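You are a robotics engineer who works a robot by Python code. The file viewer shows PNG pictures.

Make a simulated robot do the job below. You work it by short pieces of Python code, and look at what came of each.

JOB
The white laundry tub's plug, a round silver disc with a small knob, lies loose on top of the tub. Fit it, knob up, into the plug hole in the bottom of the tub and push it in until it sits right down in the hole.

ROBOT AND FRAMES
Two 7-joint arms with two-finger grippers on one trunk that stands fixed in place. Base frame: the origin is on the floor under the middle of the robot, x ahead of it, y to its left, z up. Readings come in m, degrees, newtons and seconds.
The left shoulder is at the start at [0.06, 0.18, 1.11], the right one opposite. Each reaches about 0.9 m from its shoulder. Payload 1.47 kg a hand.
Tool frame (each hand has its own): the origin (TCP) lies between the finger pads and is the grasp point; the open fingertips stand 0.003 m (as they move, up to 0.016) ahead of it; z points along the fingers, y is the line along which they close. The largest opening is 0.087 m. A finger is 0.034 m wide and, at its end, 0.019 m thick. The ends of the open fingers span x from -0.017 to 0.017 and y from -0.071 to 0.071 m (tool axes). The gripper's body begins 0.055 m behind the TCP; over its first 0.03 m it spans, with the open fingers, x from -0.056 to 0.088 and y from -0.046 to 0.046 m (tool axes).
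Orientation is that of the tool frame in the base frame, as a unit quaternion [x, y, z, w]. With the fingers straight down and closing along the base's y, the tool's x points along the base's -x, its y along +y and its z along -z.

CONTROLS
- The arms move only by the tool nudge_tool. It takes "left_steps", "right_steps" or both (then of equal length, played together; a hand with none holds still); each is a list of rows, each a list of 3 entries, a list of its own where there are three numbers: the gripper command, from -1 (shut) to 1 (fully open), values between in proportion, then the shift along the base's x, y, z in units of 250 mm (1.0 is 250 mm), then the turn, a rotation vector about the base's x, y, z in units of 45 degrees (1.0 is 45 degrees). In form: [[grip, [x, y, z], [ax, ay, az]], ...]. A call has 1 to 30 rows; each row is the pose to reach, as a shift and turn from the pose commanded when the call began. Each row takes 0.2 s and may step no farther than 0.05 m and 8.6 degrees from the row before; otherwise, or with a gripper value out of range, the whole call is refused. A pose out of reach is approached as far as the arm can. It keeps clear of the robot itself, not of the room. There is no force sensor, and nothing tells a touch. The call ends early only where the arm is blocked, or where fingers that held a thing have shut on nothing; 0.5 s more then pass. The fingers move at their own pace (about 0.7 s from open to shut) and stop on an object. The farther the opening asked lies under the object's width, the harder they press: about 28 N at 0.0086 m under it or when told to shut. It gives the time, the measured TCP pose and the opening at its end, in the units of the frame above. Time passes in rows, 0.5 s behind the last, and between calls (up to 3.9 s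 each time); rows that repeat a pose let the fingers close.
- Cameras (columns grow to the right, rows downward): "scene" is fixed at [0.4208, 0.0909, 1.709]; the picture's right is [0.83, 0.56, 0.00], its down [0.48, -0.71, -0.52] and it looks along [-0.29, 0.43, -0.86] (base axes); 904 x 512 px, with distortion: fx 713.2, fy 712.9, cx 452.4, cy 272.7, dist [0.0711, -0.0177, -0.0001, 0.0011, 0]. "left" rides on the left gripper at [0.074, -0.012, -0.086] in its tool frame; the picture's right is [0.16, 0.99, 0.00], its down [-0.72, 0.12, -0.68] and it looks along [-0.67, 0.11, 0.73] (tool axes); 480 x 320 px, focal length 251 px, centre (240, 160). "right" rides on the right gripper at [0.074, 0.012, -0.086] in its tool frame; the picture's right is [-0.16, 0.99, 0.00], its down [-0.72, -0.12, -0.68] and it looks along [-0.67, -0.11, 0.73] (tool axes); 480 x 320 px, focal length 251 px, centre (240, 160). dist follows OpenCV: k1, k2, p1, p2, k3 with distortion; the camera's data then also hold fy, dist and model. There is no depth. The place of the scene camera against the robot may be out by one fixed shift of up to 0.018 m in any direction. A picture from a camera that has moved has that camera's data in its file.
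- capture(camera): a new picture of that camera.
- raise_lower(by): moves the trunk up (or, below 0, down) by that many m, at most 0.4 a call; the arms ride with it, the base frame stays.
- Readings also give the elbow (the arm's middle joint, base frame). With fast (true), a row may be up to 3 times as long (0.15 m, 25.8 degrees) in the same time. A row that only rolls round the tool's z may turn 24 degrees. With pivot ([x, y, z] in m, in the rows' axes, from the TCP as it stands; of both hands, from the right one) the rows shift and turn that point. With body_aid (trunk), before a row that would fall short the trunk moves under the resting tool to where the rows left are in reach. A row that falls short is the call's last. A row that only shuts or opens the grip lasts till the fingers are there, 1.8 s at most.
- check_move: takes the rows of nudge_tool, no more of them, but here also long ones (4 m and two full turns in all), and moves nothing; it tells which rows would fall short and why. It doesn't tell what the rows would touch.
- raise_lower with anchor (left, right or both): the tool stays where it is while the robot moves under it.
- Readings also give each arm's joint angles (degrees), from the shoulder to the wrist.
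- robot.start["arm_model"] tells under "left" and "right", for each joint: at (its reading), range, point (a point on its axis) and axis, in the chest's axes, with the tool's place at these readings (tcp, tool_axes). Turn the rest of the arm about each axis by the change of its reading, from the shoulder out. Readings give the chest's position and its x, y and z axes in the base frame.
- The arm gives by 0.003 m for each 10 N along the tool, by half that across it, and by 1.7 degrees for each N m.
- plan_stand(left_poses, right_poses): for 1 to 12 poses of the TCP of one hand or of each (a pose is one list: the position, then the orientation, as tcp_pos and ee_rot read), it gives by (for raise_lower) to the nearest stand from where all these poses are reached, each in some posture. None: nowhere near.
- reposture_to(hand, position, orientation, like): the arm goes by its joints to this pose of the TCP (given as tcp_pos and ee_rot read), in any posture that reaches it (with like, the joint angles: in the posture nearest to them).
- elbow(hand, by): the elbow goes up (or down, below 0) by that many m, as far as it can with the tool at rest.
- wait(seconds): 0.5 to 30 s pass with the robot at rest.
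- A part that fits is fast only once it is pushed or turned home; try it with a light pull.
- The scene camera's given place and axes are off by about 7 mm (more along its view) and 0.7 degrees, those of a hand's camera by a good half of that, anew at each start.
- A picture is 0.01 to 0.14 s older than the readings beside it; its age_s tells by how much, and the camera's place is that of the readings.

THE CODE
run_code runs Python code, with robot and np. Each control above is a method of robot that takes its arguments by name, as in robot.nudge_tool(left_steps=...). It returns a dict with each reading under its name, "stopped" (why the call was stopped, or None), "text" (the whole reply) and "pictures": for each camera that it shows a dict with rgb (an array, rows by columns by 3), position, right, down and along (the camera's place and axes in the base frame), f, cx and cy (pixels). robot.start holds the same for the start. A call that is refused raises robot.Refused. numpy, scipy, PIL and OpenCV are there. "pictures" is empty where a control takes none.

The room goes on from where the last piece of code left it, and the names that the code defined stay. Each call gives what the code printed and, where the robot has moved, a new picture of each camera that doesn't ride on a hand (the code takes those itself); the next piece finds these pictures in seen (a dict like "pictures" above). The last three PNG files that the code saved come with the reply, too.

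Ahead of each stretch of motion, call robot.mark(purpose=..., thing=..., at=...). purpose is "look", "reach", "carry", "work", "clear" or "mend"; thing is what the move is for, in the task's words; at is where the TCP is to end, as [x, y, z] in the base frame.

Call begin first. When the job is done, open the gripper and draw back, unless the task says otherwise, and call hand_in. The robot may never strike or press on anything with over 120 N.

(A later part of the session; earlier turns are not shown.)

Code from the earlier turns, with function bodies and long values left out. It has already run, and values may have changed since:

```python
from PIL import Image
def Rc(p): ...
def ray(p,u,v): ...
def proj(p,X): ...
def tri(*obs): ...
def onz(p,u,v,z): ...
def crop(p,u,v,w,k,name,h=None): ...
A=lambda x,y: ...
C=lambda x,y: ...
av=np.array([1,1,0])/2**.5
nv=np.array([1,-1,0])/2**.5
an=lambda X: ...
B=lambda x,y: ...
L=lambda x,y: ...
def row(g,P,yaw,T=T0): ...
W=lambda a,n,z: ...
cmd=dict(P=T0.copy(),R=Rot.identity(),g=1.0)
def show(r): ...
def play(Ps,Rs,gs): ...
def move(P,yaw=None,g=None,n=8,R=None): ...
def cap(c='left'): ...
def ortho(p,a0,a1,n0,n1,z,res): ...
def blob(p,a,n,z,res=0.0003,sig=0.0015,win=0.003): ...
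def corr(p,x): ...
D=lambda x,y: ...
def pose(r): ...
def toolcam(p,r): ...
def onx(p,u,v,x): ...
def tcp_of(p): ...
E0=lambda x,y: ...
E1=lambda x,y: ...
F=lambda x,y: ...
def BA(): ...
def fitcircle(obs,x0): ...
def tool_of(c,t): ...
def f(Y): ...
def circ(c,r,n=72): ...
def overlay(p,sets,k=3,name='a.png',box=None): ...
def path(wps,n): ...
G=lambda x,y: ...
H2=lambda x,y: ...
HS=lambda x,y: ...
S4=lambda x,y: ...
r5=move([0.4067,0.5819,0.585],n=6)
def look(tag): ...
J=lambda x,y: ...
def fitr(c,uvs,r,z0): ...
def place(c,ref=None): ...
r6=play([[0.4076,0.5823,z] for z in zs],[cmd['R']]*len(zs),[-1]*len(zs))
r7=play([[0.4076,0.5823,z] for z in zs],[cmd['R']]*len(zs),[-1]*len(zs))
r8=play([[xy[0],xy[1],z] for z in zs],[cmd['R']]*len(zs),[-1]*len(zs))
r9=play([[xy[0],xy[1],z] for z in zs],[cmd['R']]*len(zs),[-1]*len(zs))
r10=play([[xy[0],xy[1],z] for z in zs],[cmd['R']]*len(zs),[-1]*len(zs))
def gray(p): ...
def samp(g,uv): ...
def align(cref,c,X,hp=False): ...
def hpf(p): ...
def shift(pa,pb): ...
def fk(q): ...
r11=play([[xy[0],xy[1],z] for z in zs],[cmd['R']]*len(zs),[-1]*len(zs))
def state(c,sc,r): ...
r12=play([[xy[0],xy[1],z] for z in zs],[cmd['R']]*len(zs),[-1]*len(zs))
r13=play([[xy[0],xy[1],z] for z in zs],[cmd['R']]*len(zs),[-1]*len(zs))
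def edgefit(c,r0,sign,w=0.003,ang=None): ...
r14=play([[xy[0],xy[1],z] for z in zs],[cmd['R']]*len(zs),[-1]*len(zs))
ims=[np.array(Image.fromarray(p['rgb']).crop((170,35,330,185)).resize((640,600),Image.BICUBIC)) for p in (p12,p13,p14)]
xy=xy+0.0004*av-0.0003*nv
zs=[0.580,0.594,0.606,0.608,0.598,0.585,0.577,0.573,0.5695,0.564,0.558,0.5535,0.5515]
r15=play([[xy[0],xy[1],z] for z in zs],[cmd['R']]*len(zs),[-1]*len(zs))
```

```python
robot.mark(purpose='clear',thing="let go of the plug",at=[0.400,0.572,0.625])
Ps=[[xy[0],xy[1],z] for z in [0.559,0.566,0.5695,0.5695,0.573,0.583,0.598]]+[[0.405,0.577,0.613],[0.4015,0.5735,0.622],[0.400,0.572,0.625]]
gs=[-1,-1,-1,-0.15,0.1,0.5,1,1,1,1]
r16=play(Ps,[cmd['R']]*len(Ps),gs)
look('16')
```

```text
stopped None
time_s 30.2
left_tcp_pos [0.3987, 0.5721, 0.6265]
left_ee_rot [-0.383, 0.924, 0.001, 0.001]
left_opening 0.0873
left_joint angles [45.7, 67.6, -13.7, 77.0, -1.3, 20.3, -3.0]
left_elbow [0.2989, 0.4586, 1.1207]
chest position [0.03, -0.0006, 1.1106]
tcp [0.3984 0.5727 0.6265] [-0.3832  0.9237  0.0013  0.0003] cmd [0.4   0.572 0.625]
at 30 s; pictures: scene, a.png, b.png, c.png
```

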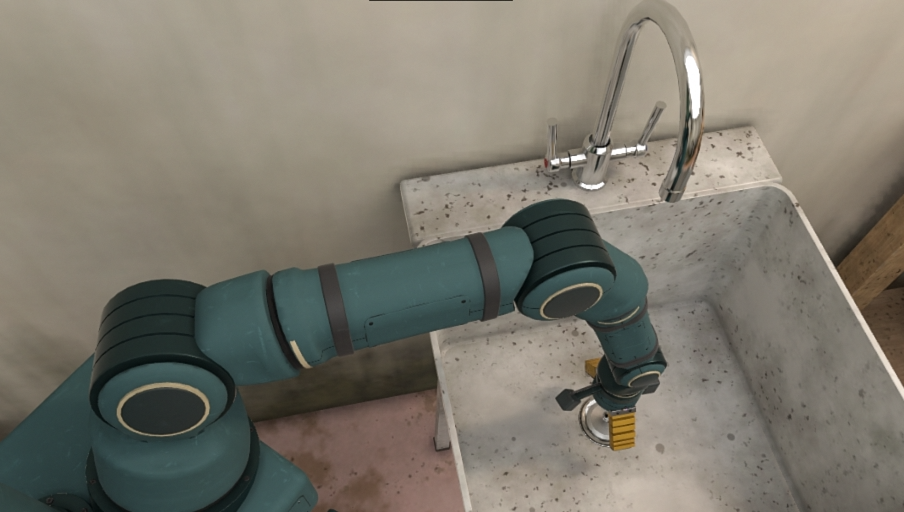

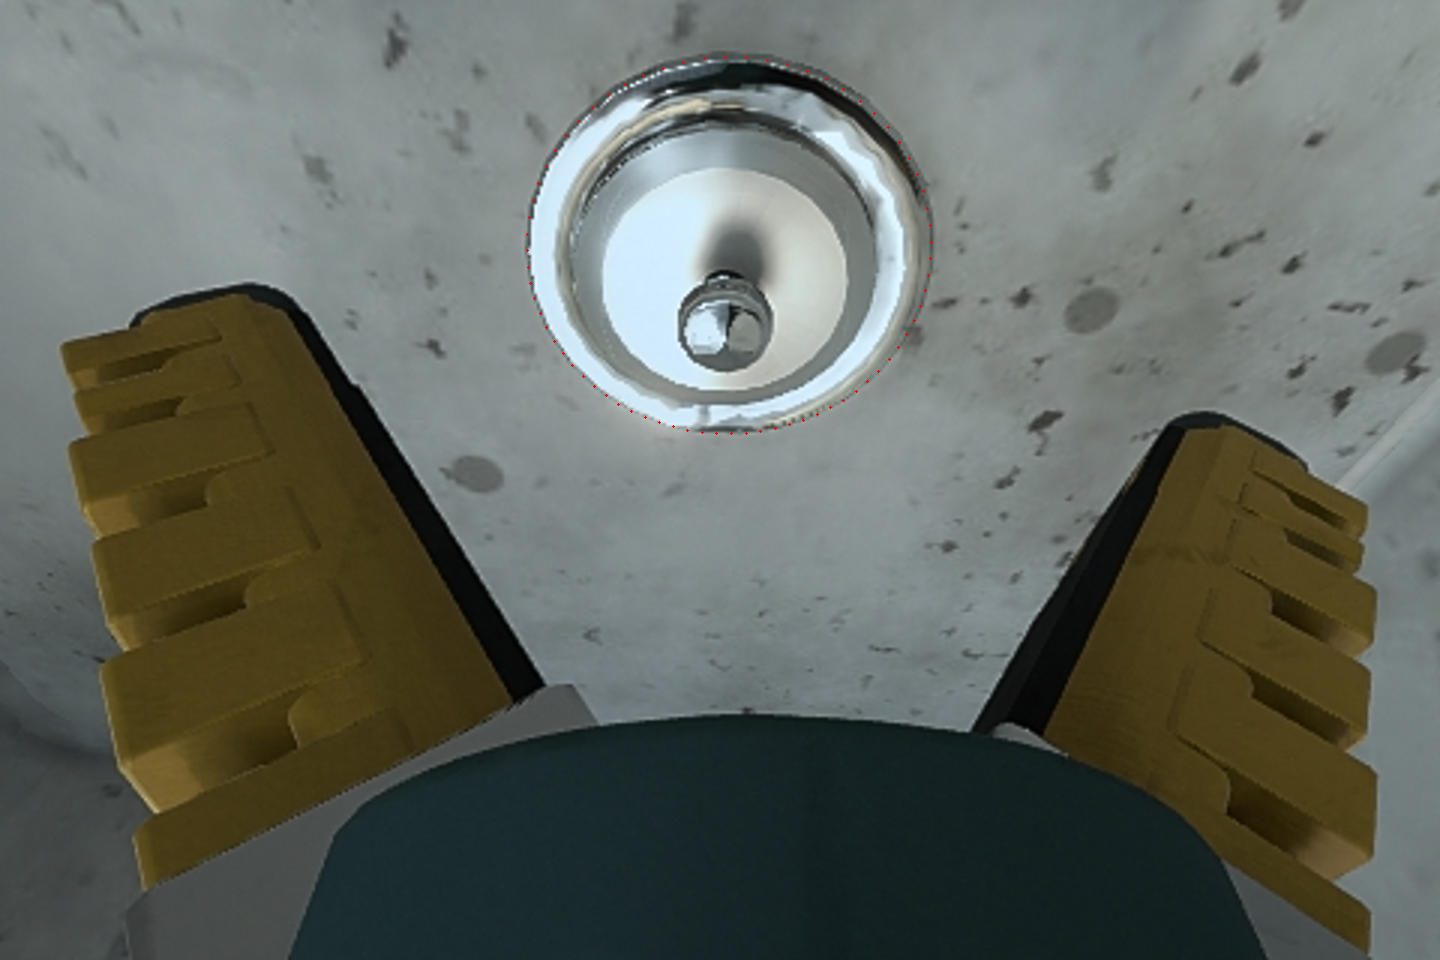

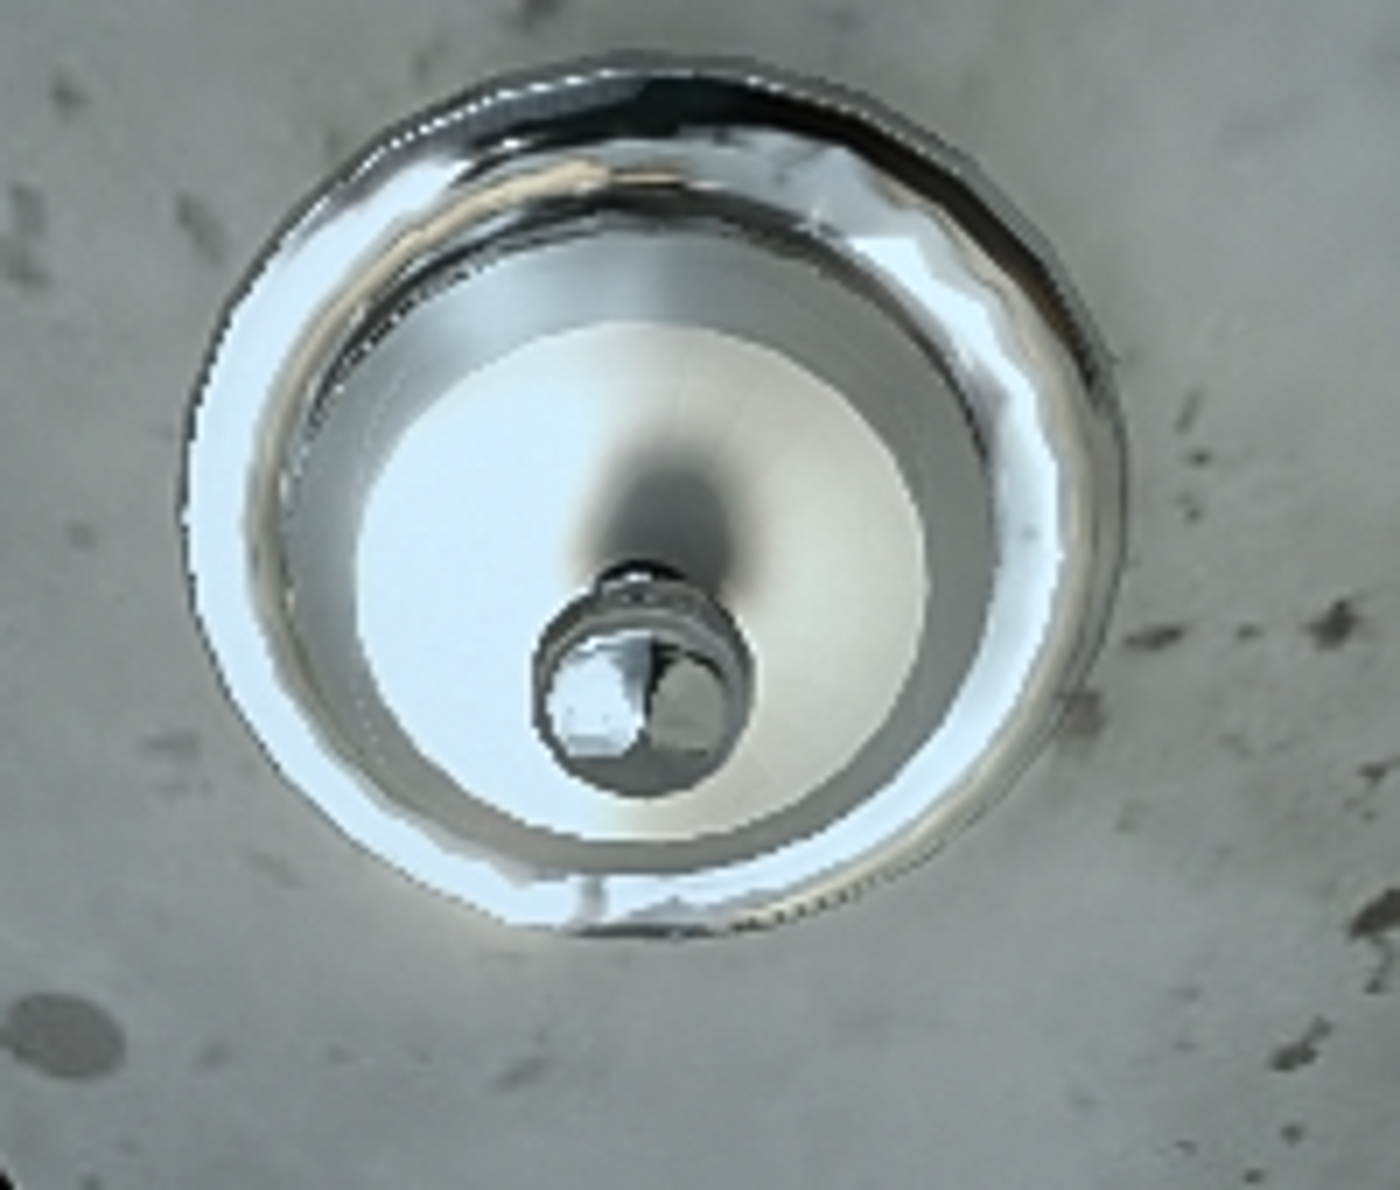

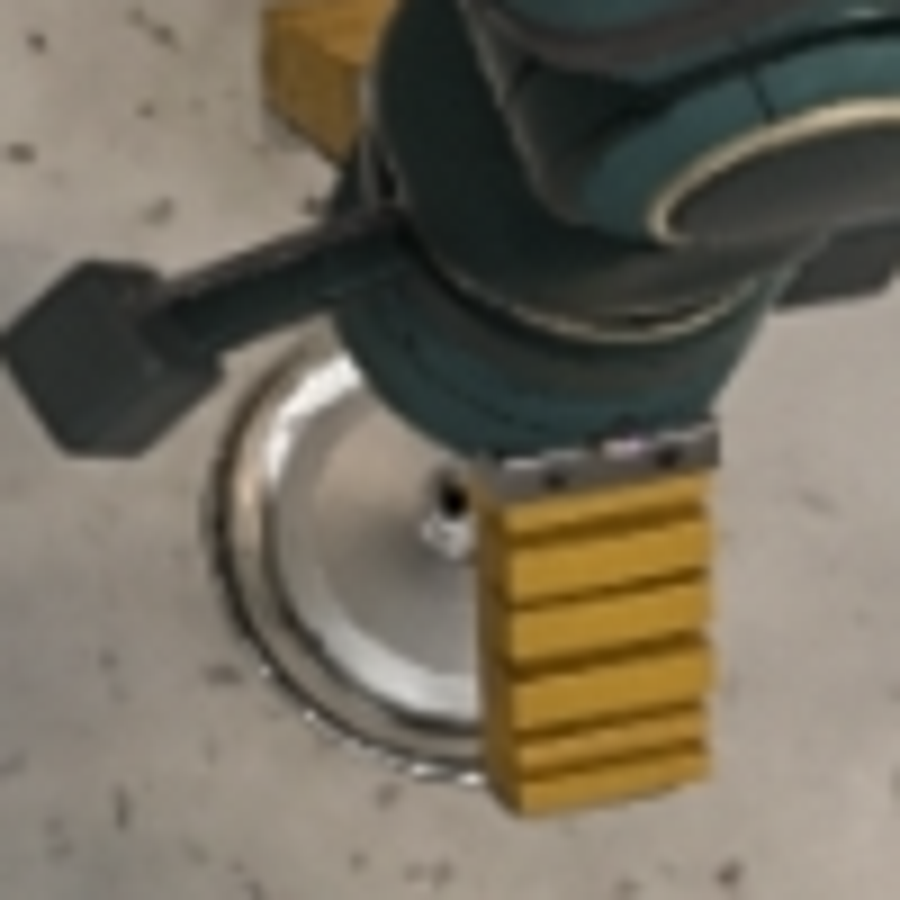

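```python
fu=[J(*q) for q in [(180,520),(205,350),(300,205),(460,90),(660,52),(860,88),(1020,205),(1110,370),(1131,520),(1095,670),(975,825),(810,918),(640,940),(430,895),(280,780),(205,650)]]
pu=[J(*q) for q in [(288,560),(315,435),(400,322),(520,256),(650,232),(790,255),(900,325),(975,430),(997,550),(970,680),(900,785),(780,857),(640,876),(480,840),(370,765),(305,660)]]
iu=[J(*q) for q in [(356,590),(385,470),(480,365),(640,320),(800,365),(900,470),(928,590),(890,710),(790,805),(640,843),(490,800),(390,705)]]
f_=fitr(c16,fu,0.0456,0.555); q_=fitr(c16,pu,0.0335,0.558); i_=fitr(c16,iu,0.027,0.561)
print(f_,q_,i_); print('rim-flange',an(q_[0]-f_[0]),'shoulder-flange',an(i_[0]-f_[0]))
print('knob top over centre',an(onz(c16,*J(645,708),i_[0][2]+0.0194)-i_[0]))
print('floor',place(c16)[:2])
```

```text
(array([0.4065, 0.5819, 0.5562]), 0.21) (array([0.4073, 0.5815, 0.5603]), 0.29) (array([0.4078, 0.5817, 0.5616]), 0.11)
rim-flange [0.0002 0.0009 0.0041] shoulder-flange [0.0007 0.0011 0.0054]
knob top over centre [-0.0012 -0.      0.0194]
floor (array([ 0.0008,  0.0004, -0.0006]), 10)
at 30 s; pictures: none, as the robot has not moved
```

```python
end=W(0.56,-0.11,0.92)
Ps=path([W(0.645,-0.116,0.70),W(0.59,-0.112,0.81),end],12)
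ck=robot.check_move(left_steps=[[1,list((p-cmd['P'])/0.25),[0,0,0]] for p in Ps])['text']; print(ck)
robot.mark(purpose='clear',thing="draw back from the plug and the tub",at=[float(x) for x in end])
r17=play(Ps,[cmd['R']]*len(Ps),[1]*len(Ps))
sc17=cap('scene'); p17=cap()
crop(sc17,606,420,45,10,'a.png')
Image.fromarray(p17['rgb']).resize((960,640),Image.BICUBIC).save('b.png')
```

```text
every row is in reach
stopped None
time_s 33.1
left_tcp_pos [0.317, 0.4739, 0.9188]
left_ee_rot [-0.383, 0.924, 0.0, 0.001]
left_opening 0.0873
left_joint angles [21.8, 17.6, -28.5, 125.0, -12.3, 24.7, 7.6]
left_elbow [0.1817, 0.3593, 1.4019]
chest position [0.03, -0.0006, 1.1102]
at 33 s; pictures: scene, a.png, b.png
```

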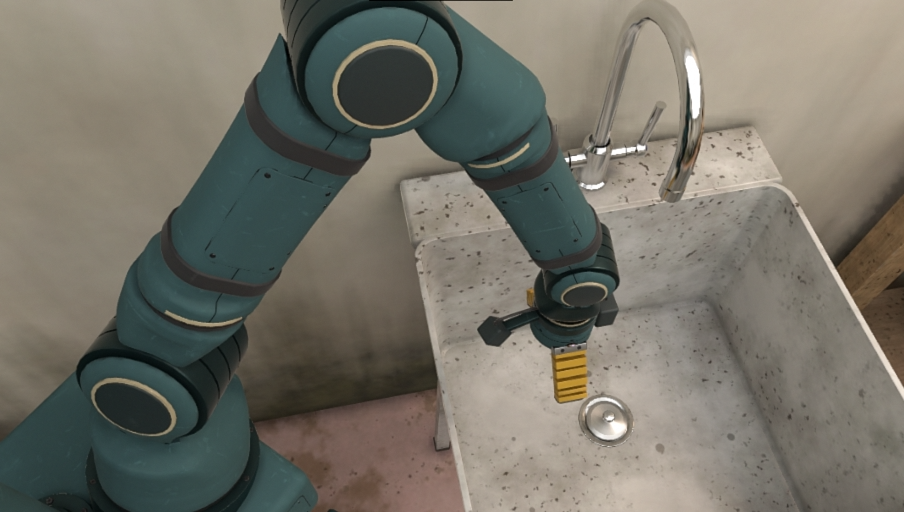

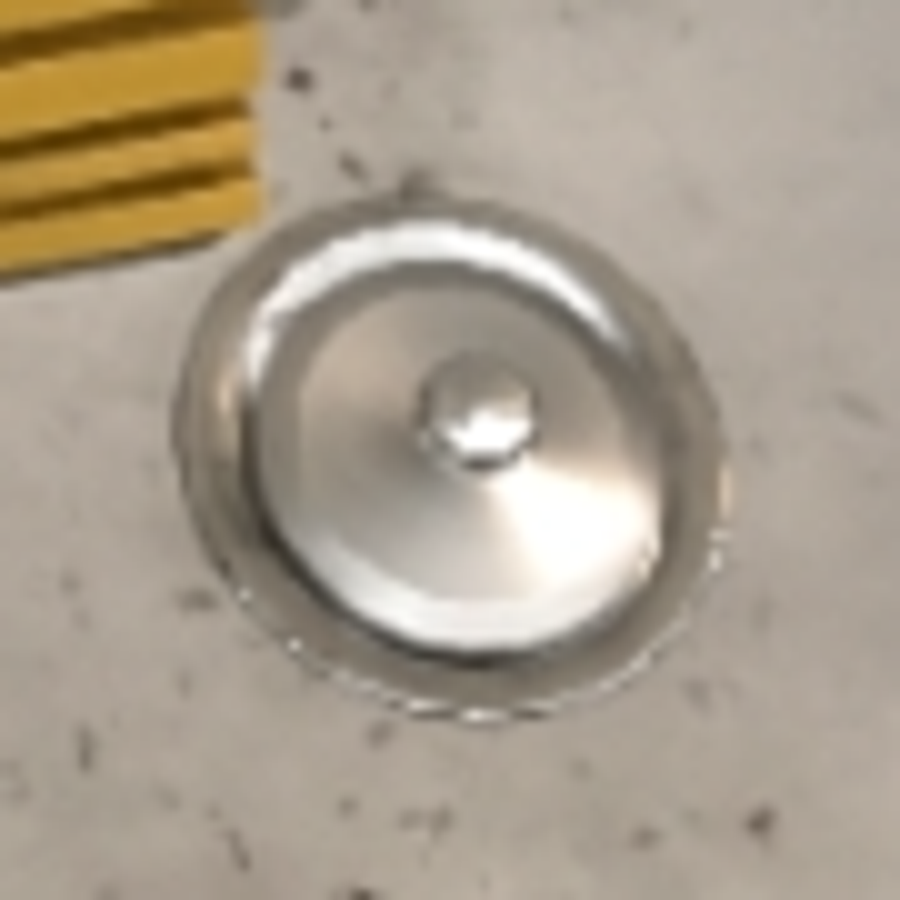

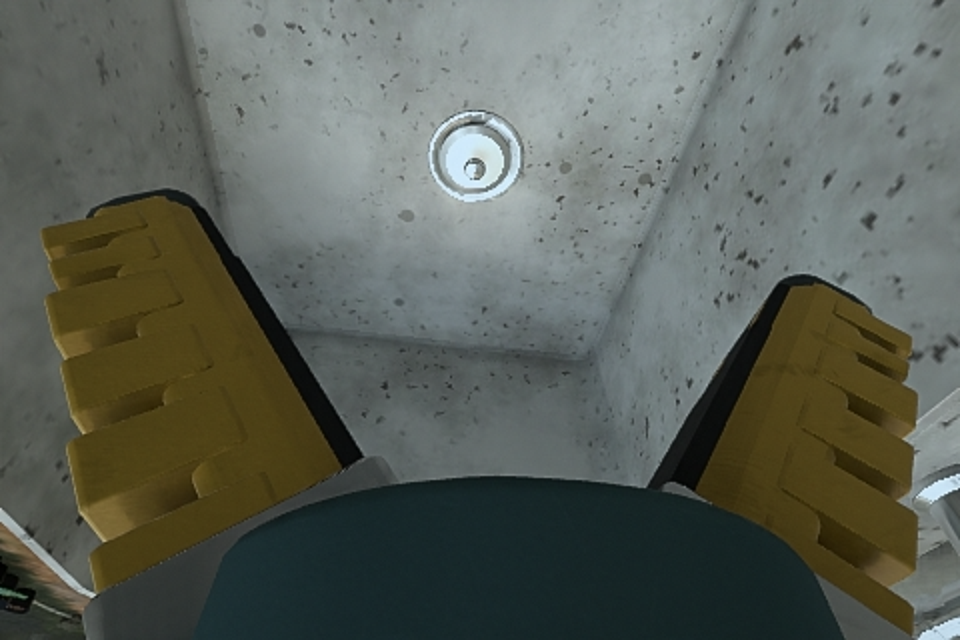

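Request:
hand_in()

```text
Handed in.
```

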